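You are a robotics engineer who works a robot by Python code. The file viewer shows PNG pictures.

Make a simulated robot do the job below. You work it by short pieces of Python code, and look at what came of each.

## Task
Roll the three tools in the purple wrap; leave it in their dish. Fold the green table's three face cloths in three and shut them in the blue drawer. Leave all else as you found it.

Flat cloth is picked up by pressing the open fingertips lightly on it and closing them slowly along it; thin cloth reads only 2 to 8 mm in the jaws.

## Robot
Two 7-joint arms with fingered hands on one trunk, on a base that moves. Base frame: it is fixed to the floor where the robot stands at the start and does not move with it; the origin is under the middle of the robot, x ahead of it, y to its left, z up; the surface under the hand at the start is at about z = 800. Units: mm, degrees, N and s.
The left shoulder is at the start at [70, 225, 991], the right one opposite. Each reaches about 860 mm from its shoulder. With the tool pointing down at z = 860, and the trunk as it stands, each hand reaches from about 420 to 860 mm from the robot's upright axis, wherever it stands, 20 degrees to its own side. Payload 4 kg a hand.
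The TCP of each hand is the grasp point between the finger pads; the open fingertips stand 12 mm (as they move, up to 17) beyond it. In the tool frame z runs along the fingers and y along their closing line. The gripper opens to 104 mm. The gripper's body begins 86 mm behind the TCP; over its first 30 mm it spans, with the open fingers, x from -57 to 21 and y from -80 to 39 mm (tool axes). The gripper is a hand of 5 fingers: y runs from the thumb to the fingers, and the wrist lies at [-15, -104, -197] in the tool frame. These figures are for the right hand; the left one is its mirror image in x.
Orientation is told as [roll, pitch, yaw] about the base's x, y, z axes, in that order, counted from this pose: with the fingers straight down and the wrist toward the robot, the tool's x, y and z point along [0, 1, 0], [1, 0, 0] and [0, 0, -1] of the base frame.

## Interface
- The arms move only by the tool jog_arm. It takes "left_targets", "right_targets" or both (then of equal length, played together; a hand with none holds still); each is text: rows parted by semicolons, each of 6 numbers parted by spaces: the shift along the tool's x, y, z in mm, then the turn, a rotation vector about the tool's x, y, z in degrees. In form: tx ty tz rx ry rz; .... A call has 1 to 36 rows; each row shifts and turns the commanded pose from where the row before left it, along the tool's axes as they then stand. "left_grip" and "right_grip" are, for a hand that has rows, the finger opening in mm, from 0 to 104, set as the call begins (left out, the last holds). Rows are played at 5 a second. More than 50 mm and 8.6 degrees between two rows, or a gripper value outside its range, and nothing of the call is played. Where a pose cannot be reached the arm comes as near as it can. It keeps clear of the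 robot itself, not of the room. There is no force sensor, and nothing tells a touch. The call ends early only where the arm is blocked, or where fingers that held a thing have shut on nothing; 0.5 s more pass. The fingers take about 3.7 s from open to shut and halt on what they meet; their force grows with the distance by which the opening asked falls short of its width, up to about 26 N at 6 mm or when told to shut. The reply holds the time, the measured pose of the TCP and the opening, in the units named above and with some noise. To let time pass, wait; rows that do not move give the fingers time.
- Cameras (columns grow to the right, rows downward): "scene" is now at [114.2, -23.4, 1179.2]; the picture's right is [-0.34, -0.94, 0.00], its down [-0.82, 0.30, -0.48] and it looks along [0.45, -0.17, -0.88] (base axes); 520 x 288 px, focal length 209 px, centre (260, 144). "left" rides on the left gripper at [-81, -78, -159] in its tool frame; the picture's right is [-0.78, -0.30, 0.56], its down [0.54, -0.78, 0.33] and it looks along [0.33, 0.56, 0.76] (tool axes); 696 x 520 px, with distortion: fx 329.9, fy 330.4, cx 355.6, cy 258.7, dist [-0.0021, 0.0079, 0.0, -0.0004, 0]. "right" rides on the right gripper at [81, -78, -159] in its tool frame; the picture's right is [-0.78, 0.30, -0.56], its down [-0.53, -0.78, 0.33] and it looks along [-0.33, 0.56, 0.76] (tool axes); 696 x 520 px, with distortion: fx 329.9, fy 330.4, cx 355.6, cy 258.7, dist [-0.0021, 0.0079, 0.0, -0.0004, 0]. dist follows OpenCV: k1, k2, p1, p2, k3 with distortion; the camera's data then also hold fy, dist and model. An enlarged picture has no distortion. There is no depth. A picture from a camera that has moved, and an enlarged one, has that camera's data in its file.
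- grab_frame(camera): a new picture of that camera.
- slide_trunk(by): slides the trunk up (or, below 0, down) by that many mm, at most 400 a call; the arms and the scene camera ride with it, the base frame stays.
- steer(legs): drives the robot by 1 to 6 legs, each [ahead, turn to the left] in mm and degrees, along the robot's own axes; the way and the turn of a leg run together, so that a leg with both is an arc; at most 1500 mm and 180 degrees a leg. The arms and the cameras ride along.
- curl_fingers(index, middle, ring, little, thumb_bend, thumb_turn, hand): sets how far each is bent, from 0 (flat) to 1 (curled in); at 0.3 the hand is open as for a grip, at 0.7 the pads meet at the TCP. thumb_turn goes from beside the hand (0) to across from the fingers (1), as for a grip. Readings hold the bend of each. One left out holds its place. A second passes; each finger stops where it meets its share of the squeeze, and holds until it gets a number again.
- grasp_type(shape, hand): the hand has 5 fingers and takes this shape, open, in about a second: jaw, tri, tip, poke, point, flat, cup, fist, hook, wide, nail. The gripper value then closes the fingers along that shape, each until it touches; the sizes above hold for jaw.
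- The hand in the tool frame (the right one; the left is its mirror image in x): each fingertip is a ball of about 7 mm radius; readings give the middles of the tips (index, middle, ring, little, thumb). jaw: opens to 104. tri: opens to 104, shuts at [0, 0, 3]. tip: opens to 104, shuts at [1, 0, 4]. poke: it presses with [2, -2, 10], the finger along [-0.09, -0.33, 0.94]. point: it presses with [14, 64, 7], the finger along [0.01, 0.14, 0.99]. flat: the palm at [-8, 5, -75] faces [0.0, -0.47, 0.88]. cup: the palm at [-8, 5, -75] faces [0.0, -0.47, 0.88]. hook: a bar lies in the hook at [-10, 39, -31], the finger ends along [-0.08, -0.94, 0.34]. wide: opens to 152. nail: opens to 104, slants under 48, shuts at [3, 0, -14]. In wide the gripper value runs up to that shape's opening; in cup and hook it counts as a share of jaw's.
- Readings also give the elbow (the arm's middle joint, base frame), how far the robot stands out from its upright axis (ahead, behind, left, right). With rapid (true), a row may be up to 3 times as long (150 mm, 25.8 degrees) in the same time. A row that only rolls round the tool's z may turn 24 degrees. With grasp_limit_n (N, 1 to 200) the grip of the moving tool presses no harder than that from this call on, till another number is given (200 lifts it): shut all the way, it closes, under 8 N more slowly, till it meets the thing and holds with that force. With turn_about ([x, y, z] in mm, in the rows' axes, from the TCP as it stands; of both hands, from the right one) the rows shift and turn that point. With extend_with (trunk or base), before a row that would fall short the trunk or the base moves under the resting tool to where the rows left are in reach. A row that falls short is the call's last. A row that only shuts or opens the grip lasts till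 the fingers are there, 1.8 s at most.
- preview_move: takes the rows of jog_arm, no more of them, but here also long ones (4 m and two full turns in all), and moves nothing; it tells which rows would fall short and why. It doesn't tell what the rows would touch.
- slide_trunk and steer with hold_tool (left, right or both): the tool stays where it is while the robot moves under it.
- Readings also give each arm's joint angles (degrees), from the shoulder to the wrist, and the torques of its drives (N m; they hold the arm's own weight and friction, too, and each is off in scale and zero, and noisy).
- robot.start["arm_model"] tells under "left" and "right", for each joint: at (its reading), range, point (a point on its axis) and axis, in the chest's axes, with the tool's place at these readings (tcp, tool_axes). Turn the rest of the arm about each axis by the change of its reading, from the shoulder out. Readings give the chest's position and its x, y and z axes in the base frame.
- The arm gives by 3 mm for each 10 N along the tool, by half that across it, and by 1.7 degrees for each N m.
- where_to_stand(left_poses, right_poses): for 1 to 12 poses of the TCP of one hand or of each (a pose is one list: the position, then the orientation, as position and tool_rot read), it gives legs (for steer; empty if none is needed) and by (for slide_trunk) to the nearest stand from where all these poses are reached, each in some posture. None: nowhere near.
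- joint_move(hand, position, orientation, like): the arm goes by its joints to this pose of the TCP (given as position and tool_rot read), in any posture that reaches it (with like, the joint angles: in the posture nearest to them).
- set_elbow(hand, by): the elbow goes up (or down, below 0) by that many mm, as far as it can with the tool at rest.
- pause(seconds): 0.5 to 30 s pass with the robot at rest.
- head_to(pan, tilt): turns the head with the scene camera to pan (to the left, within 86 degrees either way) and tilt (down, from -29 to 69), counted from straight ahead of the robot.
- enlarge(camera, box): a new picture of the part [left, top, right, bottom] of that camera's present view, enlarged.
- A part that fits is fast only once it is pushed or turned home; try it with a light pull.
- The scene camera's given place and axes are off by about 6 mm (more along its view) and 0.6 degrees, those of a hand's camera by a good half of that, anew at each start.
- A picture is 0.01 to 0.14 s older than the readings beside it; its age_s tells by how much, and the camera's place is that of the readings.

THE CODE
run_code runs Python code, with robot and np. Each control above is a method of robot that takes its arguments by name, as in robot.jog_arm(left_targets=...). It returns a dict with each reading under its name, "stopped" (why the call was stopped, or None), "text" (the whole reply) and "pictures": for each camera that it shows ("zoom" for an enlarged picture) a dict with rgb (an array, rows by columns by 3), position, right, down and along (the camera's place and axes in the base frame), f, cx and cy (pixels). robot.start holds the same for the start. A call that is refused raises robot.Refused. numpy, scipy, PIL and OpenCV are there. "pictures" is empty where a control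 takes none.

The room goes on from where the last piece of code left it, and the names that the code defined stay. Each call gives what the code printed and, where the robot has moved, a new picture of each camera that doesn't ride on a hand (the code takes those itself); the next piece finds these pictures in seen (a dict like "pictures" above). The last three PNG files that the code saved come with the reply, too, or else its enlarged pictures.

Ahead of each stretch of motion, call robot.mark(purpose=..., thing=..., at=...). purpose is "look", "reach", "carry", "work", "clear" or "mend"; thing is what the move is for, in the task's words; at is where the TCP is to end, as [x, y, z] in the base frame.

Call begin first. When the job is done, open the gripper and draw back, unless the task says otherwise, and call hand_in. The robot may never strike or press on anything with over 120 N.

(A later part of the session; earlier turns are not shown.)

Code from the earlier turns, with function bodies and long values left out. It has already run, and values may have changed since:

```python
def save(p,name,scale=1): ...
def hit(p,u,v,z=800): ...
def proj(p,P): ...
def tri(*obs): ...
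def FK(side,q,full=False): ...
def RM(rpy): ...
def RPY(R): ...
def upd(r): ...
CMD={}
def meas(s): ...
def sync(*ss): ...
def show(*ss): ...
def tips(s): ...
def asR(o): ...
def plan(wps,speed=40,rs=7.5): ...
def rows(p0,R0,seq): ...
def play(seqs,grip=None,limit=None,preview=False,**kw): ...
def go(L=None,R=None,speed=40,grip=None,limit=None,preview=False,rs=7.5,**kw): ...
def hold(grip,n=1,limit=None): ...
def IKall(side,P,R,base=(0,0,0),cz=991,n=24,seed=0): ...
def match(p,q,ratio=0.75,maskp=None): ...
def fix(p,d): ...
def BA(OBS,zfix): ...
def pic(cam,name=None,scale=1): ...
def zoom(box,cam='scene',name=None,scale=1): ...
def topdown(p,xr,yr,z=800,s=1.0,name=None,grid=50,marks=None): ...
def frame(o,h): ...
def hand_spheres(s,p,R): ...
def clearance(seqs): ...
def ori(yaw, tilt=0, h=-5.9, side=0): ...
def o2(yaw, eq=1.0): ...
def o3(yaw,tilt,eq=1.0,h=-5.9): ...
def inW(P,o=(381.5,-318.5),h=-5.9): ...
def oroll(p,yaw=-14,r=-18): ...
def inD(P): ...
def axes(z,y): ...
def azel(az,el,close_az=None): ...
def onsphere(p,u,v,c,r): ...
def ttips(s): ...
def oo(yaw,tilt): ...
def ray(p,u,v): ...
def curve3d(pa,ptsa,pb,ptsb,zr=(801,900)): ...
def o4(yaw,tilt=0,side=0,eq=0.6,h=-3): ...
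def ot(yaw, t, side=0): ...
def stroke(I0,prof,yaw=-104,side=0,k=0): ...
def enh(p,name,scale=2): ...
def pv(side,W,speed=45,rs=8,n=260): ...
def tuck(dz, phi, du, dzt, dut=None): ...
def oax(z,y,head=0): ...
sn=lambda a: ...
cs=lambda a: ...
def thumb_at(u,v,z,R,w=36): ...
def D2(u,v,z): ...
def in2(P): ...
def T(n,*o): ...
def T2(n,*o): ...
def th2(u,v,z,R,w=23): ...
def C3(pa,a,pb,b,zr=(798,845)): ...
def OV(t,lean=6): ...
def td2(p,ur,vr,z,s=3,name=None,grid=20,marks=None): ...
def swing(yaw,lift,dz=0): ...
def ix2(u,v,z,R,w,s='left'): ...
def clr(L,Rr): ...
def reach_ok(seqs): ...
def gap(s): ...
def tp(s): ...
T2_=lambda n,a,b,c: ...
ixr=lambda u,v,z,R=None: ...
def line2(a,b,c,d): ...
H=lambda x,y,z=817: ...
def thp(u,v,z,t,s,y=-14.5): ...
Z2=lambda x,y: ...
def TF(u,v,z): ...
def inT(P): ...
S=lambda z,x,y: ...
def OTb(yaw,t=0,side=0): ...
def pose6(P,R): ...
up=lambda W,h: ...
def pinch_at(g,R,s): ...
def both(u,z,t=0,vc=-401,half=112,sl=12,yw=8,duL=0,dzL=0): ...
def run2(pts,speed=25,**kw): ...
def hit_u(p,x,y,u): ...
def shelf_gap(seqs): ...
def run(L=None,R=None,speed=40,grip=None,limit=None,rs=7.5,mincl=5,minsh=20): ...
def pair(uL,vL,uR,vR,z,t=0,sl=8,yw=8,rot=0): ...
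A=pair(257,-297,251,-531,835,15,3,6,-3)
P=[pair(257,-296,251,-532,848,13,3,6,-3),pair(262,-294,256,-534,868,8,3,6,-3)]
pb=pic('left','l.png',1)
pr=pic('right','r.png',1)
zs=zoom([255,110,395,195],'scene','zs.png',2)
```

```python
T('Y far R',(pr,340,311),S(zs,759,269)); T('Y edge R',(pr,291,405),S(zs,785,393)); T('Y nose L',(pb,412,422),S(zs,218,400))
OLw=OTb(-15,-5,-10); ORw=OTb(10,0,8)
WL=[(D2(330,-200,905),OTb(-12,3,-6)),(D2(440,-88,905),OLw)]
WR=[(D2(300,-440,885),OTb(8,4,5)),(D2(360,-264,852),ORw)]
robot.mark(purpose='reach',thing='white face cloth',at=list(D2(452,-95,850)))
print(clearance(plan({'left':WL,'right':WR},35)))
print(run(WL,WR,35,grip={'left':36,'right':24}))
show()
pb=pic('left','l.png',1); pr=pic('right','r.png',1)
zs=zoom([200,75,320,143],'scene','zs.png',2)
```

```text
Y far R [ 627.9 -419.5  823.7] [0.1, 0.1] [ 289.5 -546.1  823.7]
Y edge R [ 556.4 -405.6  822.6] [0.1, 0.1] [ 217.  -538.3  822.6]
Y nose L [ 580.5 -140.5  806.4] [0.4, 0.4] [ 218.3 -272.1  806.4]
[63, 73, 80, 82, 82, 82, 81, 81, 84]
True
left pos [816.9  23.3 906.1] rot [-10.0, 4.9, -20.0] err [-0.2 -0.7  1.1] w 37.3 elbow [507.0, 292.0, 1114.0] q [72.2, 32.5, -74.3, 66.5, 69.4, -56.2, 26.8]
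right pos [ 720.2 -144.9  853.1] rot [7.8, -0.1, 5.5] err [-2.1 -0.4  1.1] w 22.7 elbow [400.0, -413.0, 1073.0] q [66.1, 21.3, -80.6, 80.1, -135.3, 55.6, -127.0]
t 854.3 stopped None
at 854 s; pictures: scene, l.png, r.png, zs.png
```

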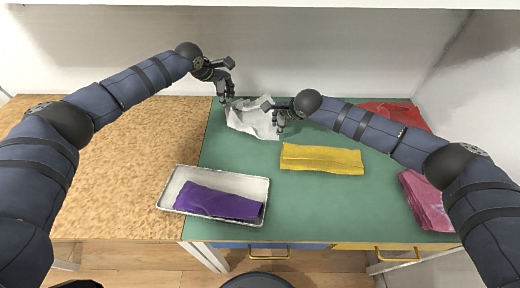

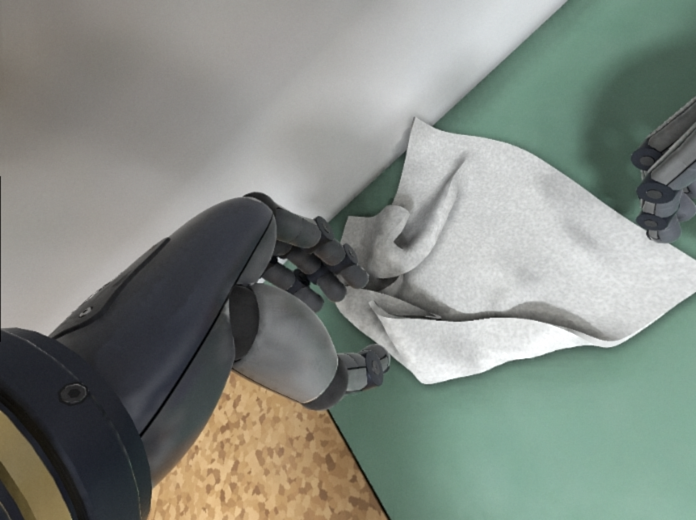

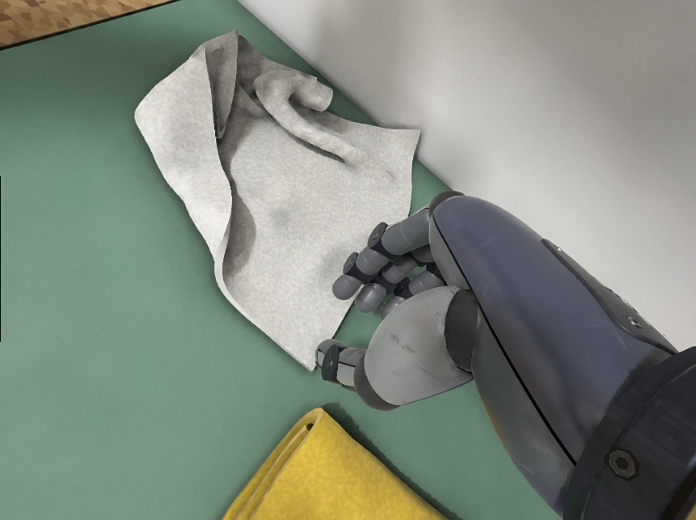

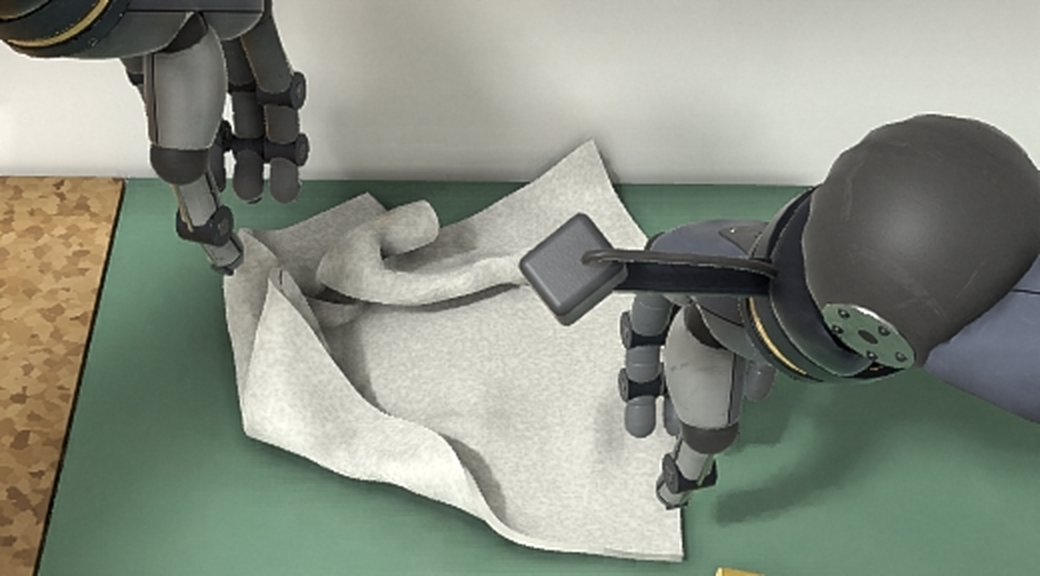

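```python
zr=zoom([125,20,315,200],'right','zr.png',1)
zl=zoom([330,250,500,390],'left','zl.png',1)
zs2=zoom([220,94,268,134],'scene','zs.png',2)
```

```text
at 854 s; pictures: zr.png, zl.png, zs.png
```

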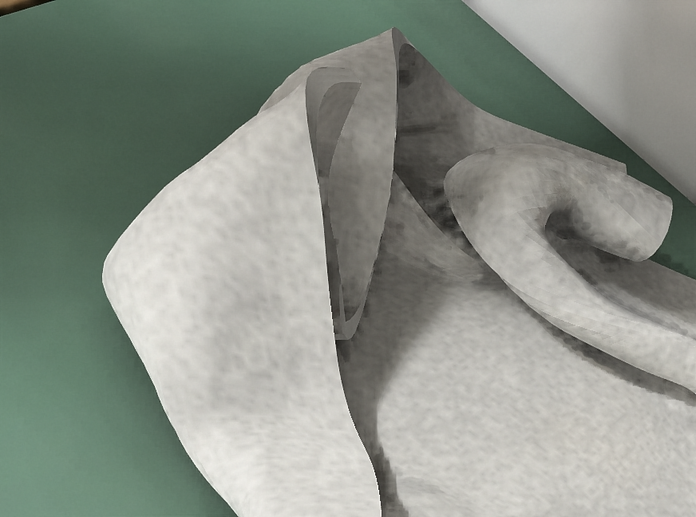

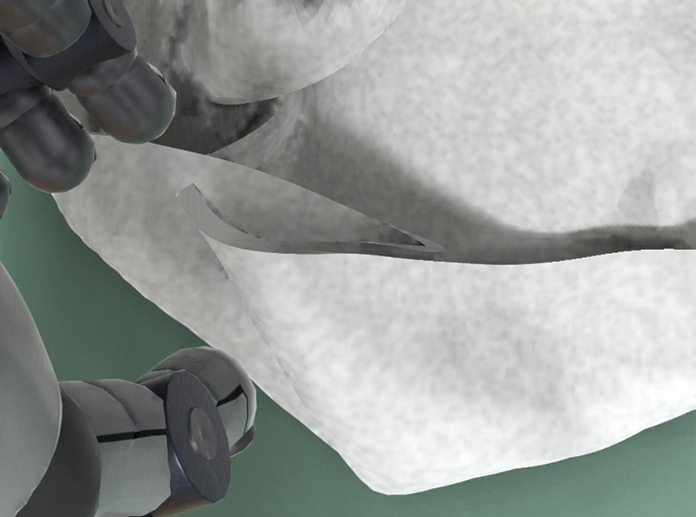

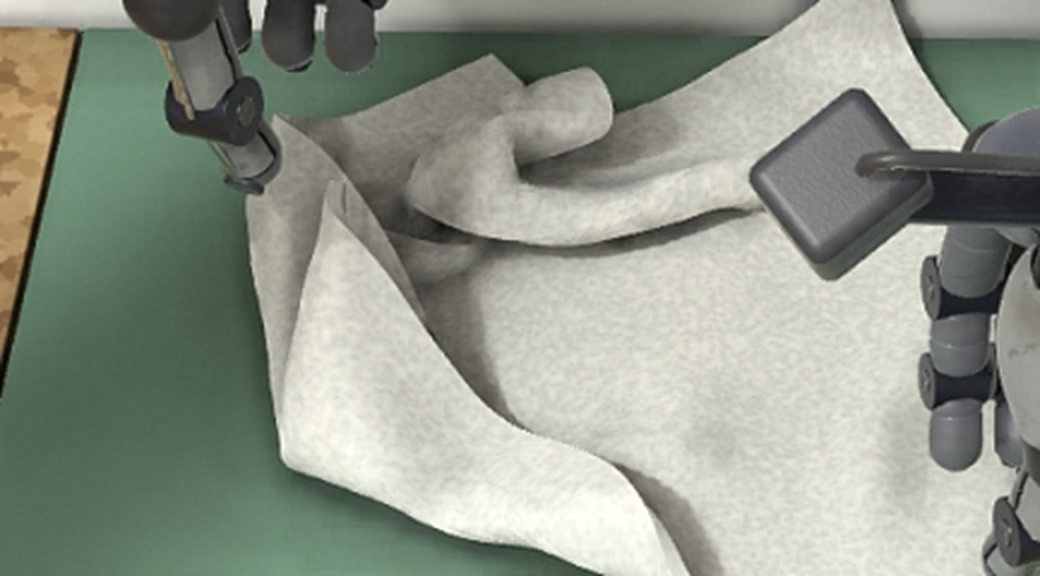

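```python
c=in2(T('corner',(zl,186,189),(zr,358,76),S(zs2,339,182)))
T('bend',(zl,222,240),(zr,308,80),S(zs2,328,208))
T('pleat tip',(zl,440,252),(zr,343,337))
T('left peak',(zr,396,28),S(zs2,274,115))
T('near-left foot',(zl,388,492),(zr,103,272),S(zs2,285,462))
print('near edge'); C3(zr,[(310,130),(320,200),(328,280),(338,380),(360,440),(380,490)],zl,[(215,238),(260,251),(340,254),(420,260),(500,264),(580,256),(696,249)],(800,880))
print('second layer edge'); C3(zr,[(396,100),(392,180),(378,260)],zl,[(60,120),(100,135),(200,155),(280,180),(360,215),(440,250)],(800,880))
T('NR',(pr,312,369),S(zs,682,556))
print([np.round(in2(hit(pr,x,y,805.5)),0).tolist() for x,y in [(290,350),(260,326),(232,303),(333,338),(346,315)]])
```

```text
corner [842.9  17.  852. ] [0.4, 0.4, 0.5] [466.3 -92.7 852. ]
bend [827.6  19.  856.1] [0.5, 0.9, 1.1] [450.9 -92.1 856.1]
pleat tip [806.5 -10.1 813.3] [0.2, 0.2] [ 432.3 -122.9  813.3]
left peak [898.9  38.8 828.8] [0.4, 0.4] [520.2 -66.2 828.8]
near-left foot [780.1  34.2 813.2] [0.9, 1.0, 1.0] [402.2 -81.  813.2]
near edge
[([448, -96, 846], '0.6'), ([441, -105, 838], '0.3'), ([452, -103, 804], '0.1'), ([430, -125, 800], '3.7'), ([416, -142, 805], '0.2'), ([402, -158, 816], '0.8')]
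second layer edge
[([494, -87, 830], '0.5'), ([479, -99, 822], '0.5'), ([462, -110, 812], '0.3')]
NR [ 701.2 -152.3  804.9] [0.2, 0.2] [ 339.6 -273.6  804.9]
[[341.0, -255.0, 806.0], [342.0, -230.0, 806.0], [343.0, -208.0, 806.0], [365.0, -275.0, 806.0], [385.0, -274.0, 806.0]]
at 854 s; pictures: none, as the robot has not moved
```

```python
OLw=OTb(-72,0,14); ORw=OTb(2,2,1)
G=pinch_at((459,-95,846.5),OLw,'left')
R1=ix2(378,-252,809.8,ORw,24,'right')
WL=[up(G,38),up(G,12),G]; WR=[up(R1,24),up(R1,8),R1]
print(clearance(plan({'left':WL,'right':WR},12)))
print(run(WL,WR,[14,12,5],grip={'left':22,'right':24}))
show(); tp('left'); tp('right')
pb=pic('left'); zl=zoom([290,220,490,420],'left','zl.png',1); zr=zoom([60,0,420,400],'right','zr.png',1)
zs2=zoom([200,80,290,135],'scene','zs.png',2)
```

```text
[77, 71, 67, 65, 64, 65, 68, 72, 76, 75, 74, 73]
True
left pos [837.5  15.5 850.8] rot [14.1, -0.3, -77.0] err [ 1.  -0.1  0.4] w 22.3 elbow [509.0, 255.0, 1085.0] q [67.2, 25.6, -70.0, 49.8, 90.9, -50.1, -59.6]
right pos [ 720.5 -139.2  814.8] rot [1.1, -2.0, -2.9] err [-0.9 -0.   1.8] w 22.7 elbow [406.0, -383.0, 1056.0] q [63.6, 15.9, -84.5, 77.3, -149.3, 61.9, -113.6]
t 857.3 stopped None
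left [[461.7, -113.9, 846.7], [477.8, -109.1, 850.3], [492.8, -104.7, 856.9], [504.7, -102.5, 872.8], [456.1, -76.0, 847.5]] gap 38.4
right [[377.3, -252.0, 811.4], [377.4, -269.2, 811.2], [378.2, -285.1, 814.7], [380.9, -300.6, 827.5], [337.9, -259.6, 810.7]] gap 40.1
at 857 s; pictures: scene, zl.png, zr.png, zs.png
```

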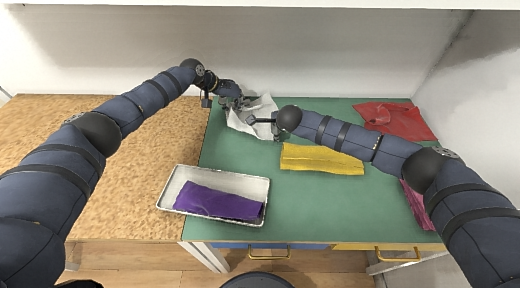

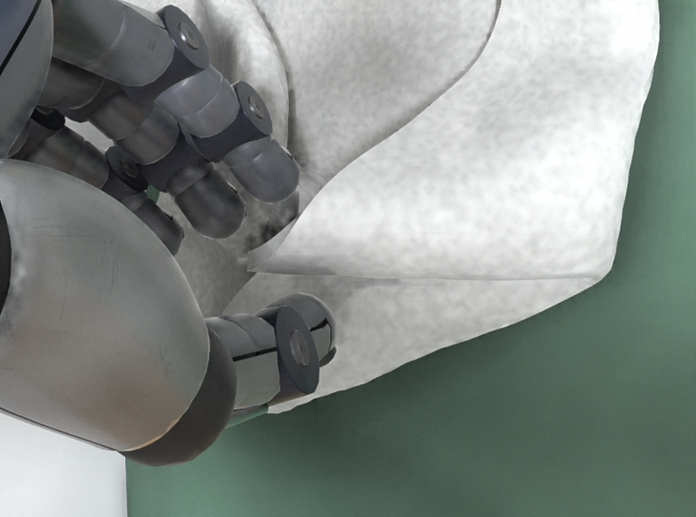

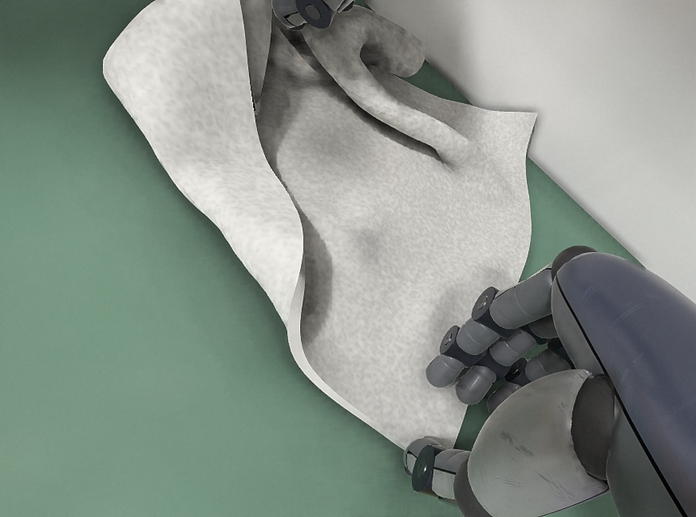

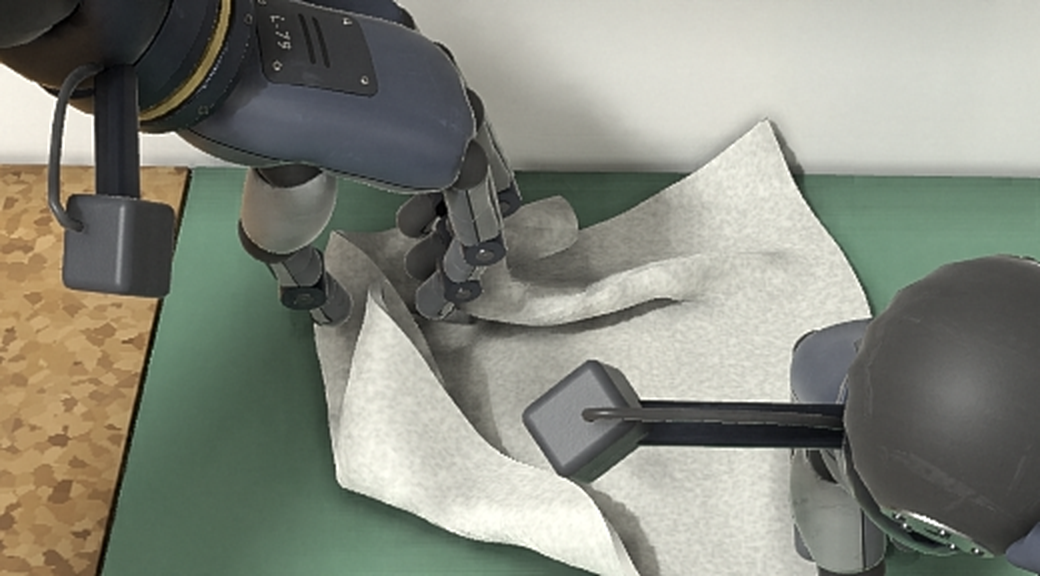

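```python
import inspect
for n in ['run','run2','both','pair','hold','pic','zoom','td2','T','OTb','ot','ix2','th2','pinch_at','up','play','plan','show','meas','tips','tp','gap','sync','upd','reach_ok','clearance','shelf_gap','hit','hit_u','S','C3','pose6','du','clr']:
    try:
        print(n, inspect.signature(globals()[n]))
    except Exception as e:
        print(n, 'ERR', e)
show()
```

```text
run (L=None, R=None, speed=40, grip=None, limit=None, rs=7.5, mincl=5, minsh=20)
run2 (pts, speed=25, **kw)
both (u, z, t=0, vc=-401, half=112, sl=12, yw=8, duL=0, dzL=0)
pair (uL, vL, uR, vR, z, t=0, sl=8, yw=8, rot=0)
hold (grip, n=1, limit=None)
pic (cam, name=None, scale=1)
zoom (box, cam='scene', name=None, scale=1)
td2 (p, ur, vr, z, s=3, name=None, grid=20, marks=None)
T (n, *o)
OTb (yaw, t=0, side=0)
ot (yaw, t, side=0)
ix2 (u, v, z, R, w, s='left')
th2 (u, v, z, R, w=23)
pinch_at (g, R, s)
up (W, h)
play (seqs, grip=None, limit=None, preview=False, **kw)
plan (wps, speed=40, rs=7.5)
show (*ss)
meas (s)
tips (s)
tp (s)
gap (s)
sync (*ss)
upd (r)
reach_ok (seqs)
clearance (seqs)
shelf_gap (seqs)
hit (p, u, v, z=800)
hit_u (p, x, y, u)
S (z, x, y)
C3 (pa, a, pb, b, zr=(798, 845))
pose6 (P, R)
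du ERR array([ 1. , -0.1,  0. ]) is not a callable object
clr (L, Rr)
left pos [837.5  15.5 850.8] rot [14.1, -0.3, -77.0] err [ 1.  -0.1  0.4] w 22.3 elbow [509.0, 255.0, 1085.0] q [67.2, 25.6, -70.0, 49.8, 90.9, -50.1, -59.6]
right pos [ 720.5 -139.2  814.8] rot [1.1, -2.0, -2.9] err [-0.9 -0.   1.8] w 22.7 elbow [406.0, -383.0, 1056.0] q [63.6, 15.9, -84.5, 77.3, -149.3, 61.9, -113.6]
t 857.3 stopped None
at 857 s; pictures: none, as the robot has not moved
```

```python
ps=pic('scene','s.png',2); pl=pic('left','l.png',1); pr=pic('right','r.png',1)
print(tp('left')); print(tp('right'))
```

```text
left [[461.7, -113.9, 846.7], [477.8, -109.1, 850.3], [492.8, -104.7, 856.9], [504.7, -102.5, 872.8], [456.1, -76.0, 847.5]] gap 38.4
None
right [[377.3, -252.0, 811.4], [377.4, -269.2, 811.2], [378.2, -285.1, 814.7], [380.9, -300.6, 827.5], [337.9, -259.6, 810.7]] gap 40.1
None
at 857 s; pictures: s.png, l.png, r.png
```

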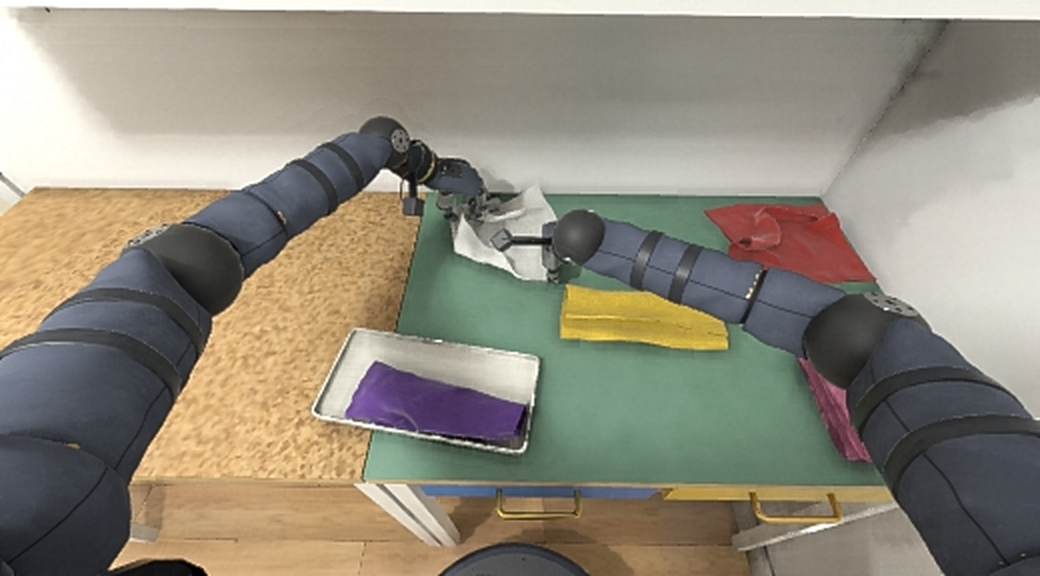

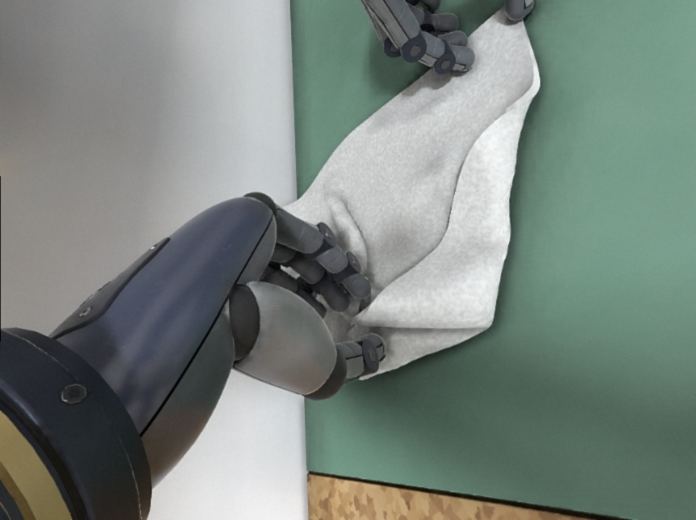

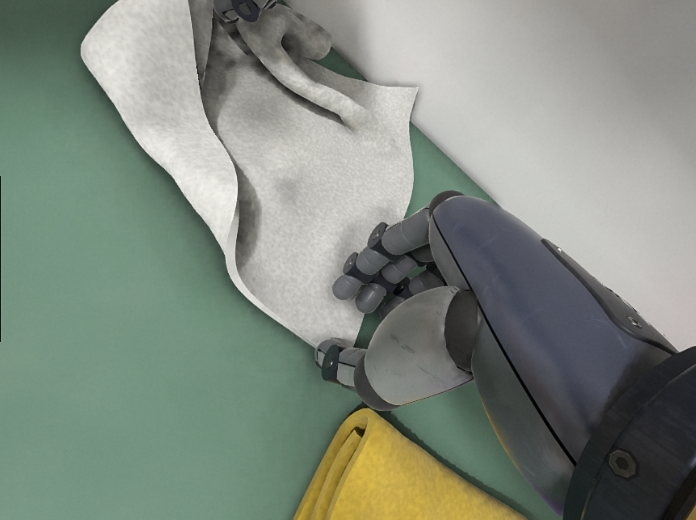

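```python
z1=zoom([270,220,450,380],'right','zr.png'); z2=zoom([290,250,450,400],'left','zl.png')
```

```text
at 857 s; pictures: zr.png, zl.png
```

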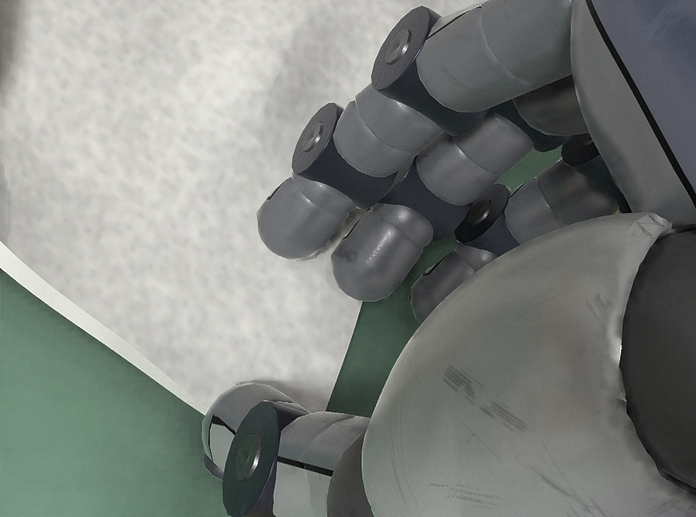

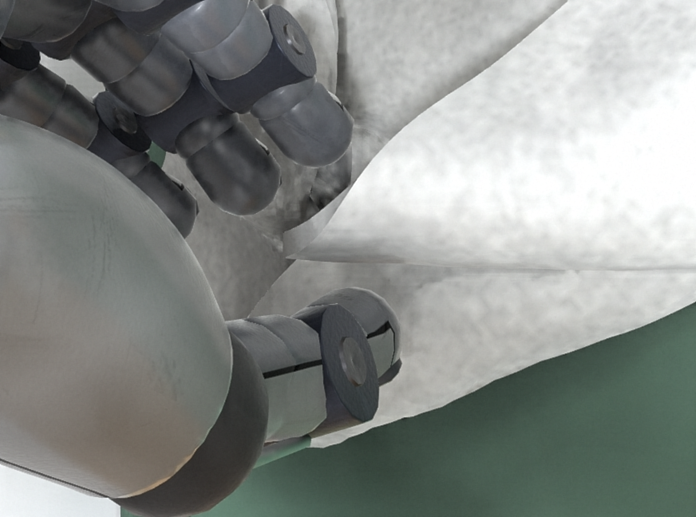

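```python
robot.mark(purpose='reach',thing='white face cloth',at=[float(x) for x in CMD['right'][0]])
Rn=(CMD['right'][0]+np.array([0,0,-0.9]),CMD['right'][1])
r=play({'left':[CMD['left']]*10,'right':[Rn]*10},{'left':0,'right':0},14)
show(); tp('left'); tp('right')
z1=zoom([250,220,450,380],'right','zr.png'); z2=zoom([290,250,450,400],'left','zl.png')
```

```text
left pos [837.1  15.8 851.1] rot [14.1, -0.3, -77.0] err [0.6 0.2 0.7] w 0.0 elbow [509.0, 256.0, 1085.0] q [67.2, 25.7, -70.1, 50.0, 90.9, -50.1, -59.4]
right pos [ 720.3 -137.2  815.5] rot [1.2, -2.0, -2.8] err [-1.1  2.   3.4] w 0.0 elbow [406.0, -382.0, 1056.0] q [63.7, 15.7, -84.5, 77.3, -149.3, 61.9, -113.5]
t 860.7 stopped None
left [[455.9, -101.7, 844.9], [470.6, -88.2, 851.6], [486.7, -85.6, 857.4], [497.6, -83.6, 873.7], [460.7, -88.4, 848.2]] gap 14.5
right [[363.0, -253.1, 810.5], [362.1, -267.8, 811.6], [358.2, -283.7, 813.6], [360.5, -299.7, 827.2], [349.0, -259.4, 811.9]] gap 15.4
at 861 s; pictures: scene, zr.png, zl.png
```

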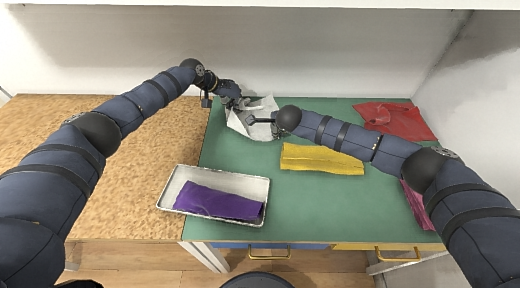

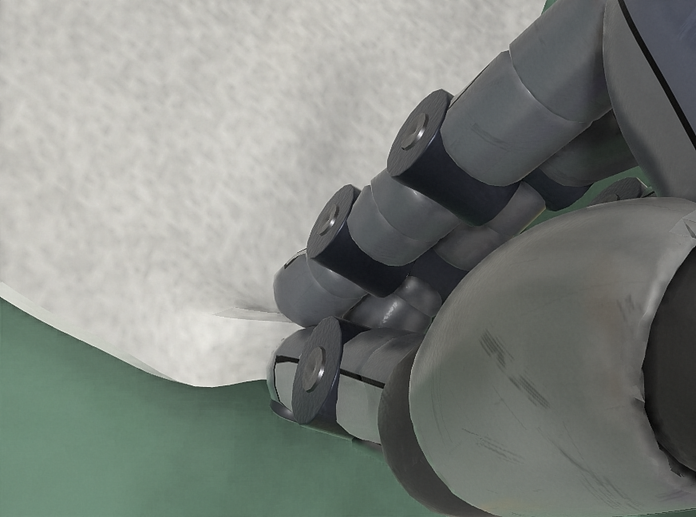

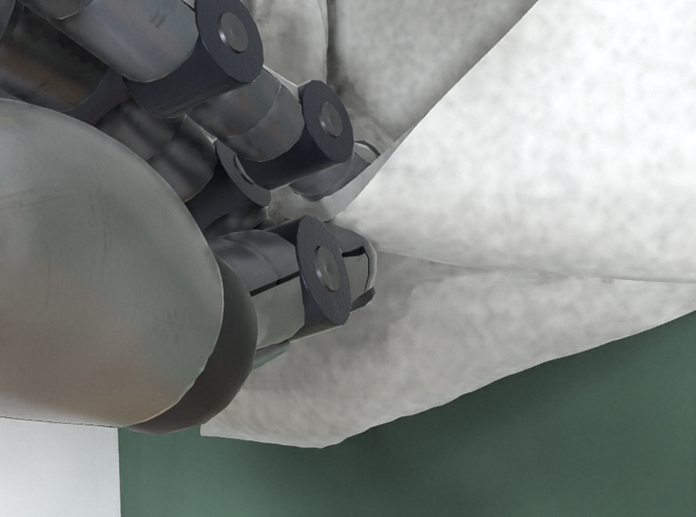

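```python
L=[(D2(445,-88,885),OTb(-62,0,11)),(D2(400,-62,935),OTb(-35,8,2))]
R=[(D2(358,-260,855),OTb(2,4,2)),(D2(352,-268,925),OTb(4,10,5))]
seq=plan({'left':L,'right':R},25); print(clearance(seq),shelf_gap(seq),reach_ok(seq))
print([round(float(np.linalg.norm(a[0]-b[0]))) for a,b in zip(seq['left'],seq['right'])])
```

```text
[67, 62, 61, 63, 66, 71] 86 True
[195, 195, 196, 200, 205, 212]
at 861 s; pictures: scene
```

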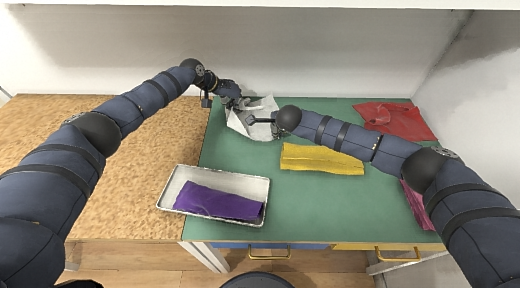

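```python
robot.mark(purpose='carry',thing='white face cloth',at=[float(x) for x in R[-1][0]])
print(run(L,R,25)); show(); tp('left'); tp('right')
ps=pic('scene','s.png',2); pl=pic('left','l.png',1); pr=pic('right','r.png',1)
```

```text
True
left pos [780.2  54.  935.5] rot [1.8, -8.3, -39.8] err [0.7 0.7 0.5] w 0.0 elbow [467.0, 368.0, 1115.0] q [68.6, 47.2, -72.6, 89.2, 64.3, -46.9, 13.5]
right pos [ 713.5 -147.8  925.6] rot [4.9, -10.1, -0.7] err [-0.5  0.   0.6] w 0.0 elbow [397.0, -432.0, 1094.0] q [69.9, 24.9, -80.6, 95.0, -148.6, 66.0, -111.3]
t 862.5 stopped None
left [[401.1, -71.2, 931.7], [404.9, -50.5, 933.2], [416.5, -37.8, 935.7], [424.3, -25.9, 949.4], [397.2, -57.2, 931.5]] gap 14.5
right [[354.7, -263.6, 922.8], [357.2, -278.5, 921.7], [353.9, -294.6, 922.0], [355.1, -311.4, 934.6], [346.9, -269.5, 921.5]] gap 9.9
at 863 s; pictures: scene, s.png, l.png, r.png
```

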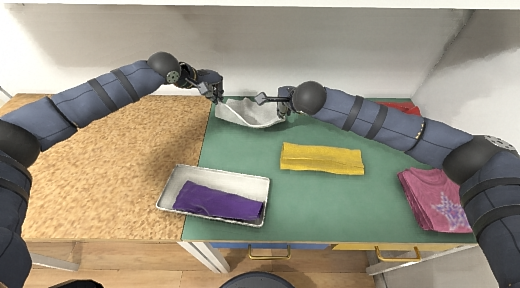

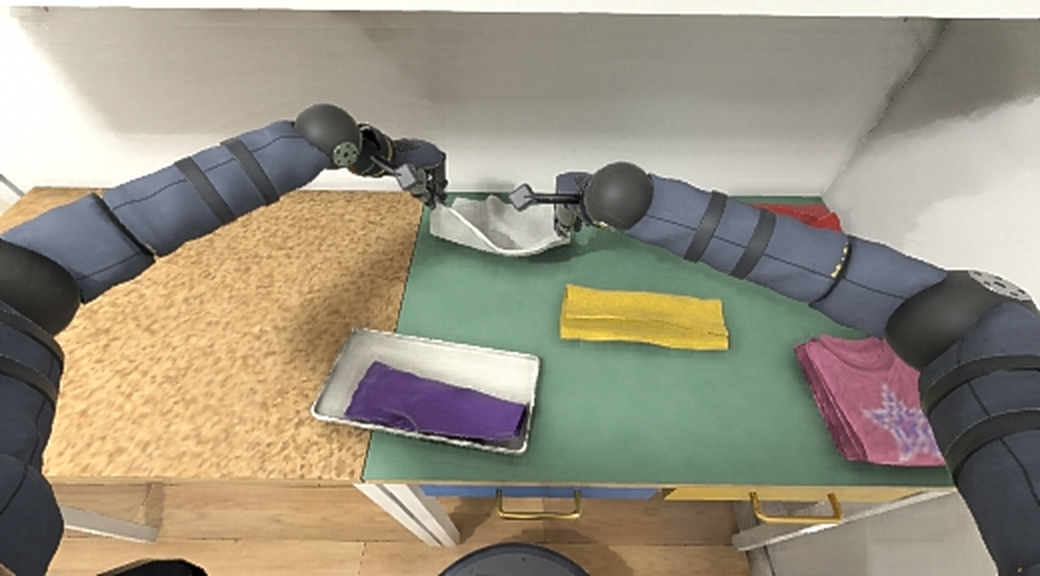

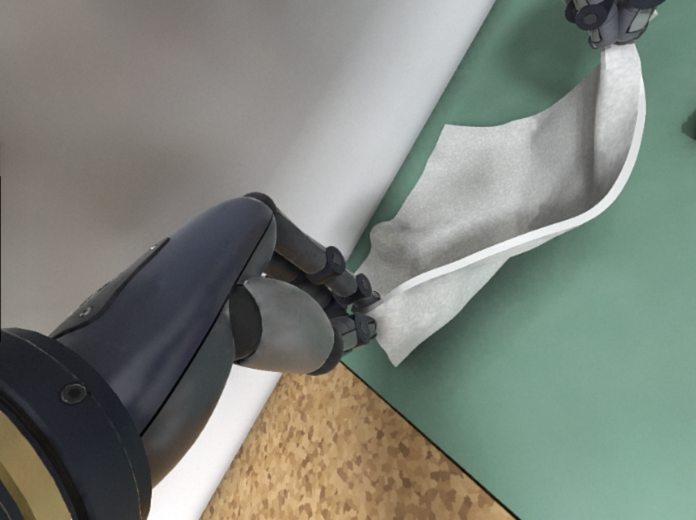

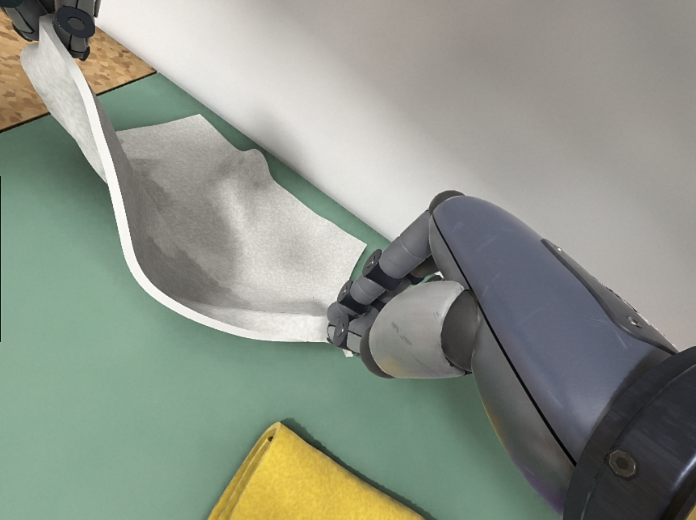

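```python
z1=zoom([270,270,420,385],'right','zr.png'); z2=zoom([310,190,550,380],'left','zl.png'); z3=zoom([0,0,260,200],'right','zr2.png')
```

```text
at 863 s; pictures: zr.png, zl.png, zr2.png
```

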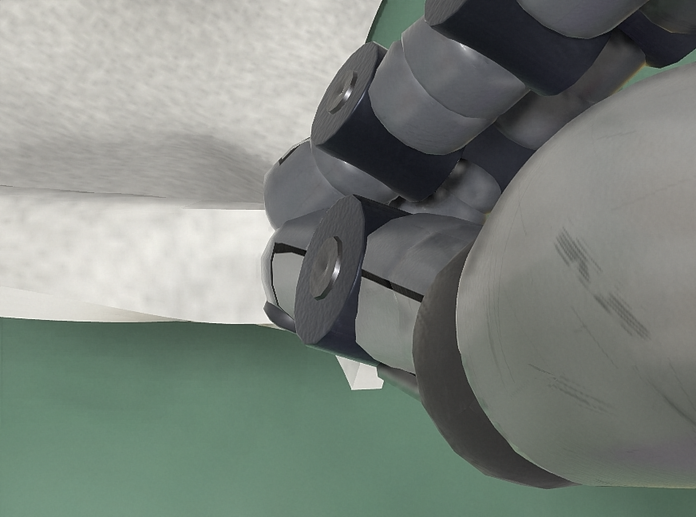

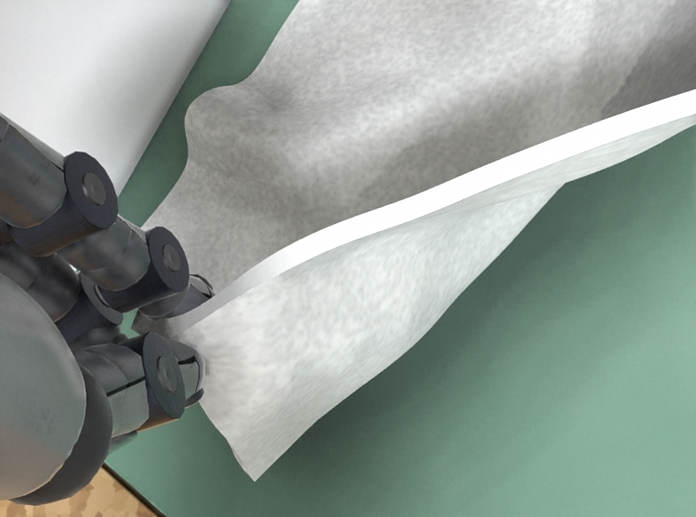

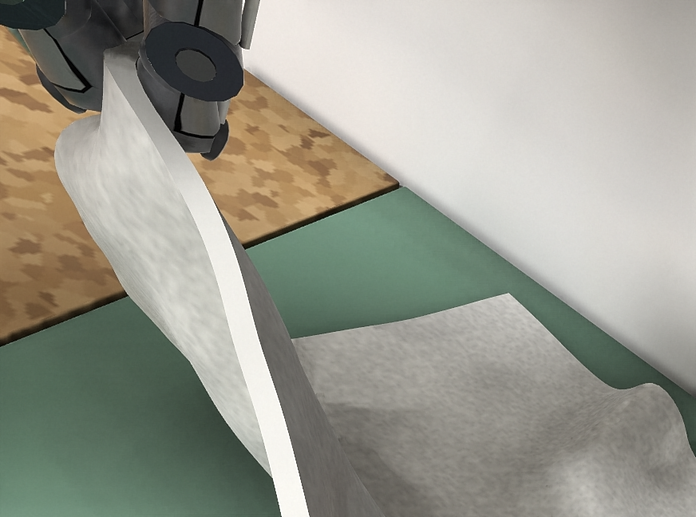

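```python
VW=-122
pts=[pair(410,-30,385,-252,990,20,8,10,-8), both(430,1050,32,VW,117,10,8)]
seq=plan({'left':[p[0] for p in pts],'right':[p[1] for p in pts]},25); print(clearance(seq),shelf_gap(seq),reach_ok(seq))
print([round(float(np.linalg.norm(a[0]-b[0]))) for a,b in zip(seq['left'],seq['right'])])
robot.mark(purpose='carry',thing='white face cloth',at=[float(x) for x in pts[-1][1][0]])
print(run2(pts,25)); show(); tp('left'); tp('right')
ps=pic('scene','s.png',2); pl=pic('left','l.png',1); pr=pic('right','r.png',1)
```

```text
[78, 83, 88, 93, 99, 105, 110] 51 True
[215, 219, 222, 225, 228, 231, 234]
True
left pos [ 815.1  108.5 1050.2] rot [-10.0, -32.3, -12.9] err [0.8 1.  0.2] w 0.0 elbow [422.0, 416.0, 1112.0] q [60.3, 57.5, -58.0, 101.9, 33.6, -39.7, 54.1]
right pos [ 793.2 -124.3 1050.5] rot [10.1, -32.1, 3.0] err [-1.   1.3  0.5] w 0.0 elbow [411.0, -423.0, 1119.0] q [74.3, 22.7, -75.3, 89.7, -160.1, 50.7, -110.6]
t 864.8 stopped None
left [[435.7, -13.4, 1050.6], [432.1, 6.6, 1045.1], [437.1, 23.2, 1045.3], [435.4, 40.3, 1054.9], [427.8, -2.9, 1044.2]] gap 14.6
right [[432.4, -232.9, 1049.6], [436.8, -247.1, 1047.9], [435.5, -263.4, 1045.3], [434.0, -281.6, 1055.7], [426.3, -239.0, 1044.9]] gap 9.8
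at 865 s; pictures: scene, s.png, l.png, r.png
```

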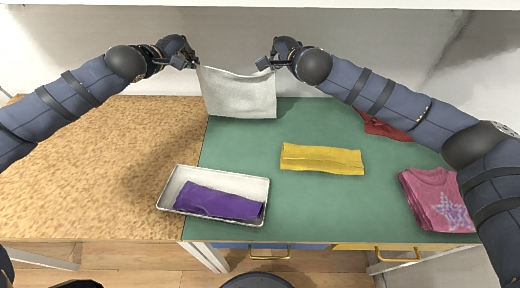

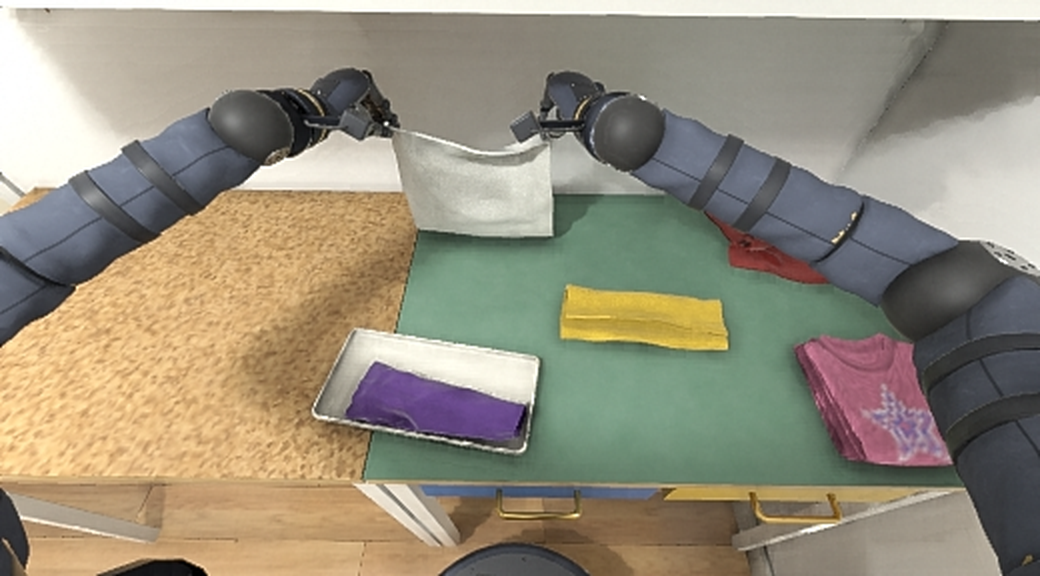

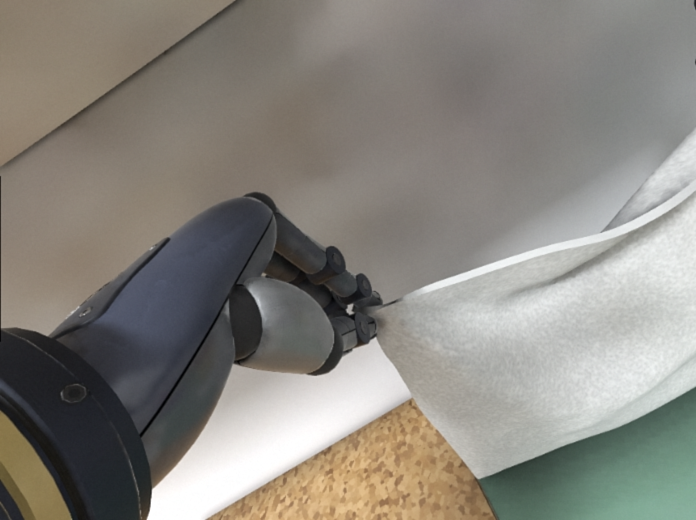

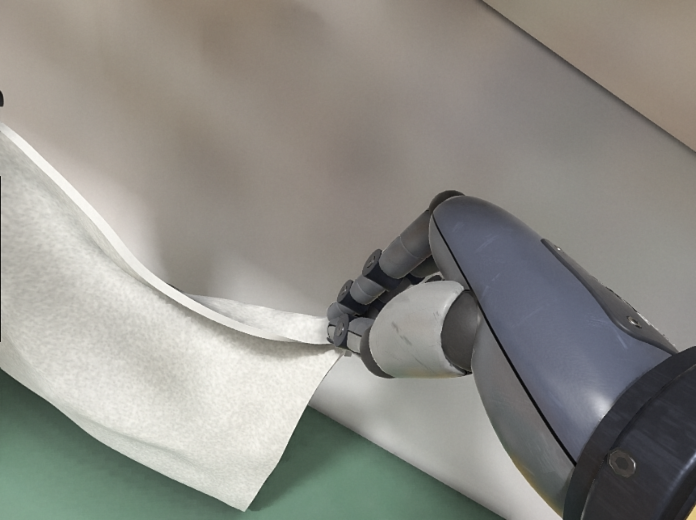

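```python
zs=zoom([180,50,300,125],'scene','zs.png',2); z2=zoom([400,380,696,520],'left','zl.png'); z3=zoom([100,380,350,520],'right','zr.png')
print(zs['rgb'].shape,z2['rgb'].shape,z3['rgb'].shape)
T('BL',(pl,481,479),S(ps,417,232)); T('BR',(pr,246,511),S(ps,553,236))
```

```text
(288, 520, 3) (517, 696, 3) (517, 696, 3)
BL [839.8 110.1 814.3] [2.3, 2.3] [455.2  -0.3 814.3]
BR [ 807.1 -155.   816.6] [0.7, 0.7] [ 445.4 -267.2  816.6]
at 865 s; pictures: zs.png, zl.png, zr.png
```

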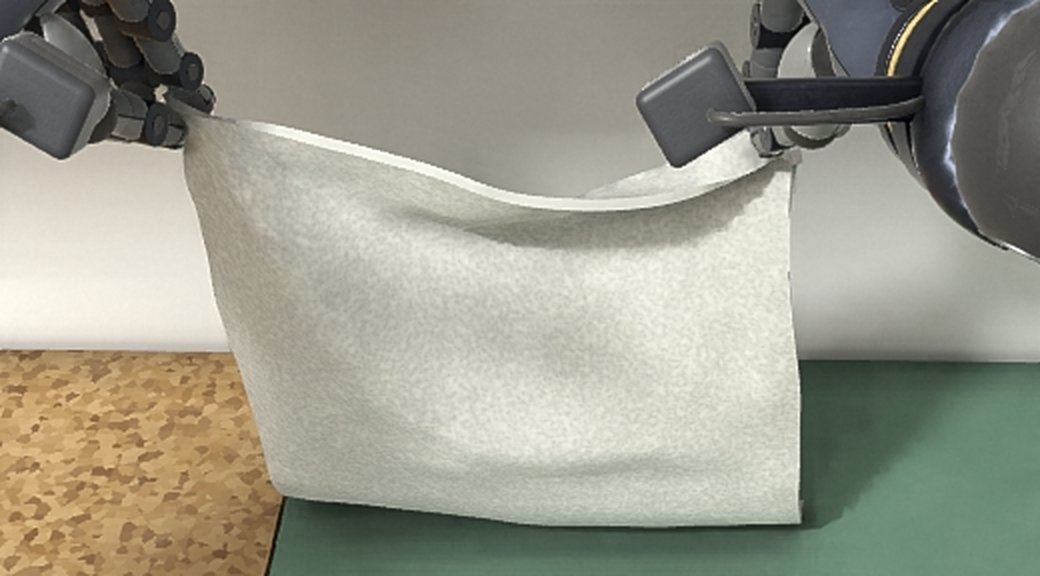

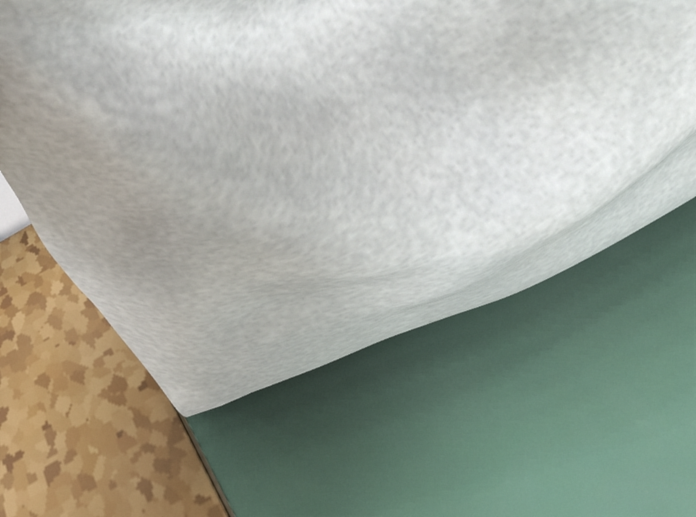

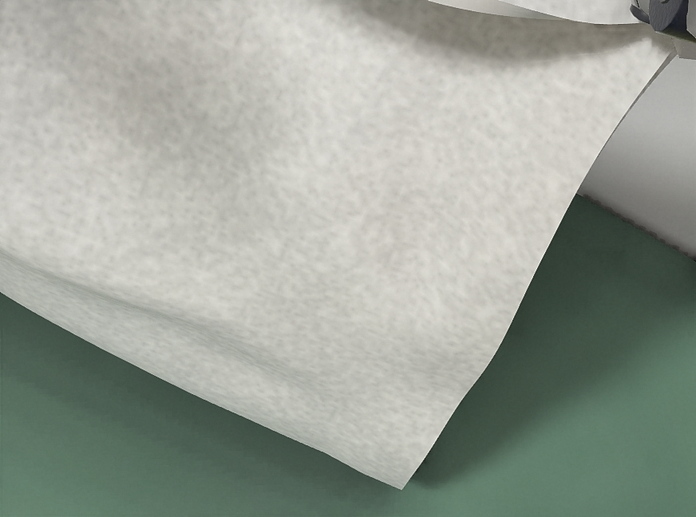

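```python
VW=-110
pts=[both(415,1042,32,VW+2,119,10,8),both(383,1010,28,VW,119,10,8),both(325,955,22,VW,119,10,8),both(275,905,16,VW,119,10,8),both(238,878,12,VW,119,10,8)]
seq=plan({'left':[p[0] for p in pts],'right':[p[1] for p in pts]},25); print(clearance(seq),shelf_gap(seq),reach_ok(seq))
robot.mark(purpose='work',thing='white face cloth',at=[float(x) for x in pts[-1][1][0]])
print(run2(pts,22)); show(); tp('left'); tp('right')
ps=pic('scene','s.png',2); pl=pic('left','l.png',1); pr=pic('right','r.png',1)
```

```text
[114, 113, 112, 110, 109, 108, 107, 106, 104, 103, 101] 64 True
True
left pos [625.  138.1 877.7] rot [-10.0, -12.2, -13.0] err [ 0.8  0.2 -0.3] w 0.0 elbow [333.0, 473.0, 1110.0] q [35.3, 72.8, -61.0, 125.3, 22.0, -43.9, 71.8]
right pos [602.7 -99.1 877.7] rot [9.9, -12.2, 3.2] err [-1.1  0.1 -0.3] w 0.0 elbow [364.0, -450.0, 1054.0] q [60.9, 29.4, -87.3, 114.3, -164.3, 68.2, -96.6]
t 868.6 stopped None
left [[243.2, -1.0, 875.2], [239.1, 19.4, 873.5], [243.5, 36.6, 872.2], [245.2, 53.2, 882.7], [234.4, 9.3, 873.7]] gap 13.6
right [[239.8, -224.1, 875.4], [243.7, -238.6, 873.0], [241.6, -254.9, 871.9], [244.1, -272.5, 883.0], [232.6, -230.5, 873.4]] gap 9.8
at 869 s; pictures: scene, s.png, l.png, r.png
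```

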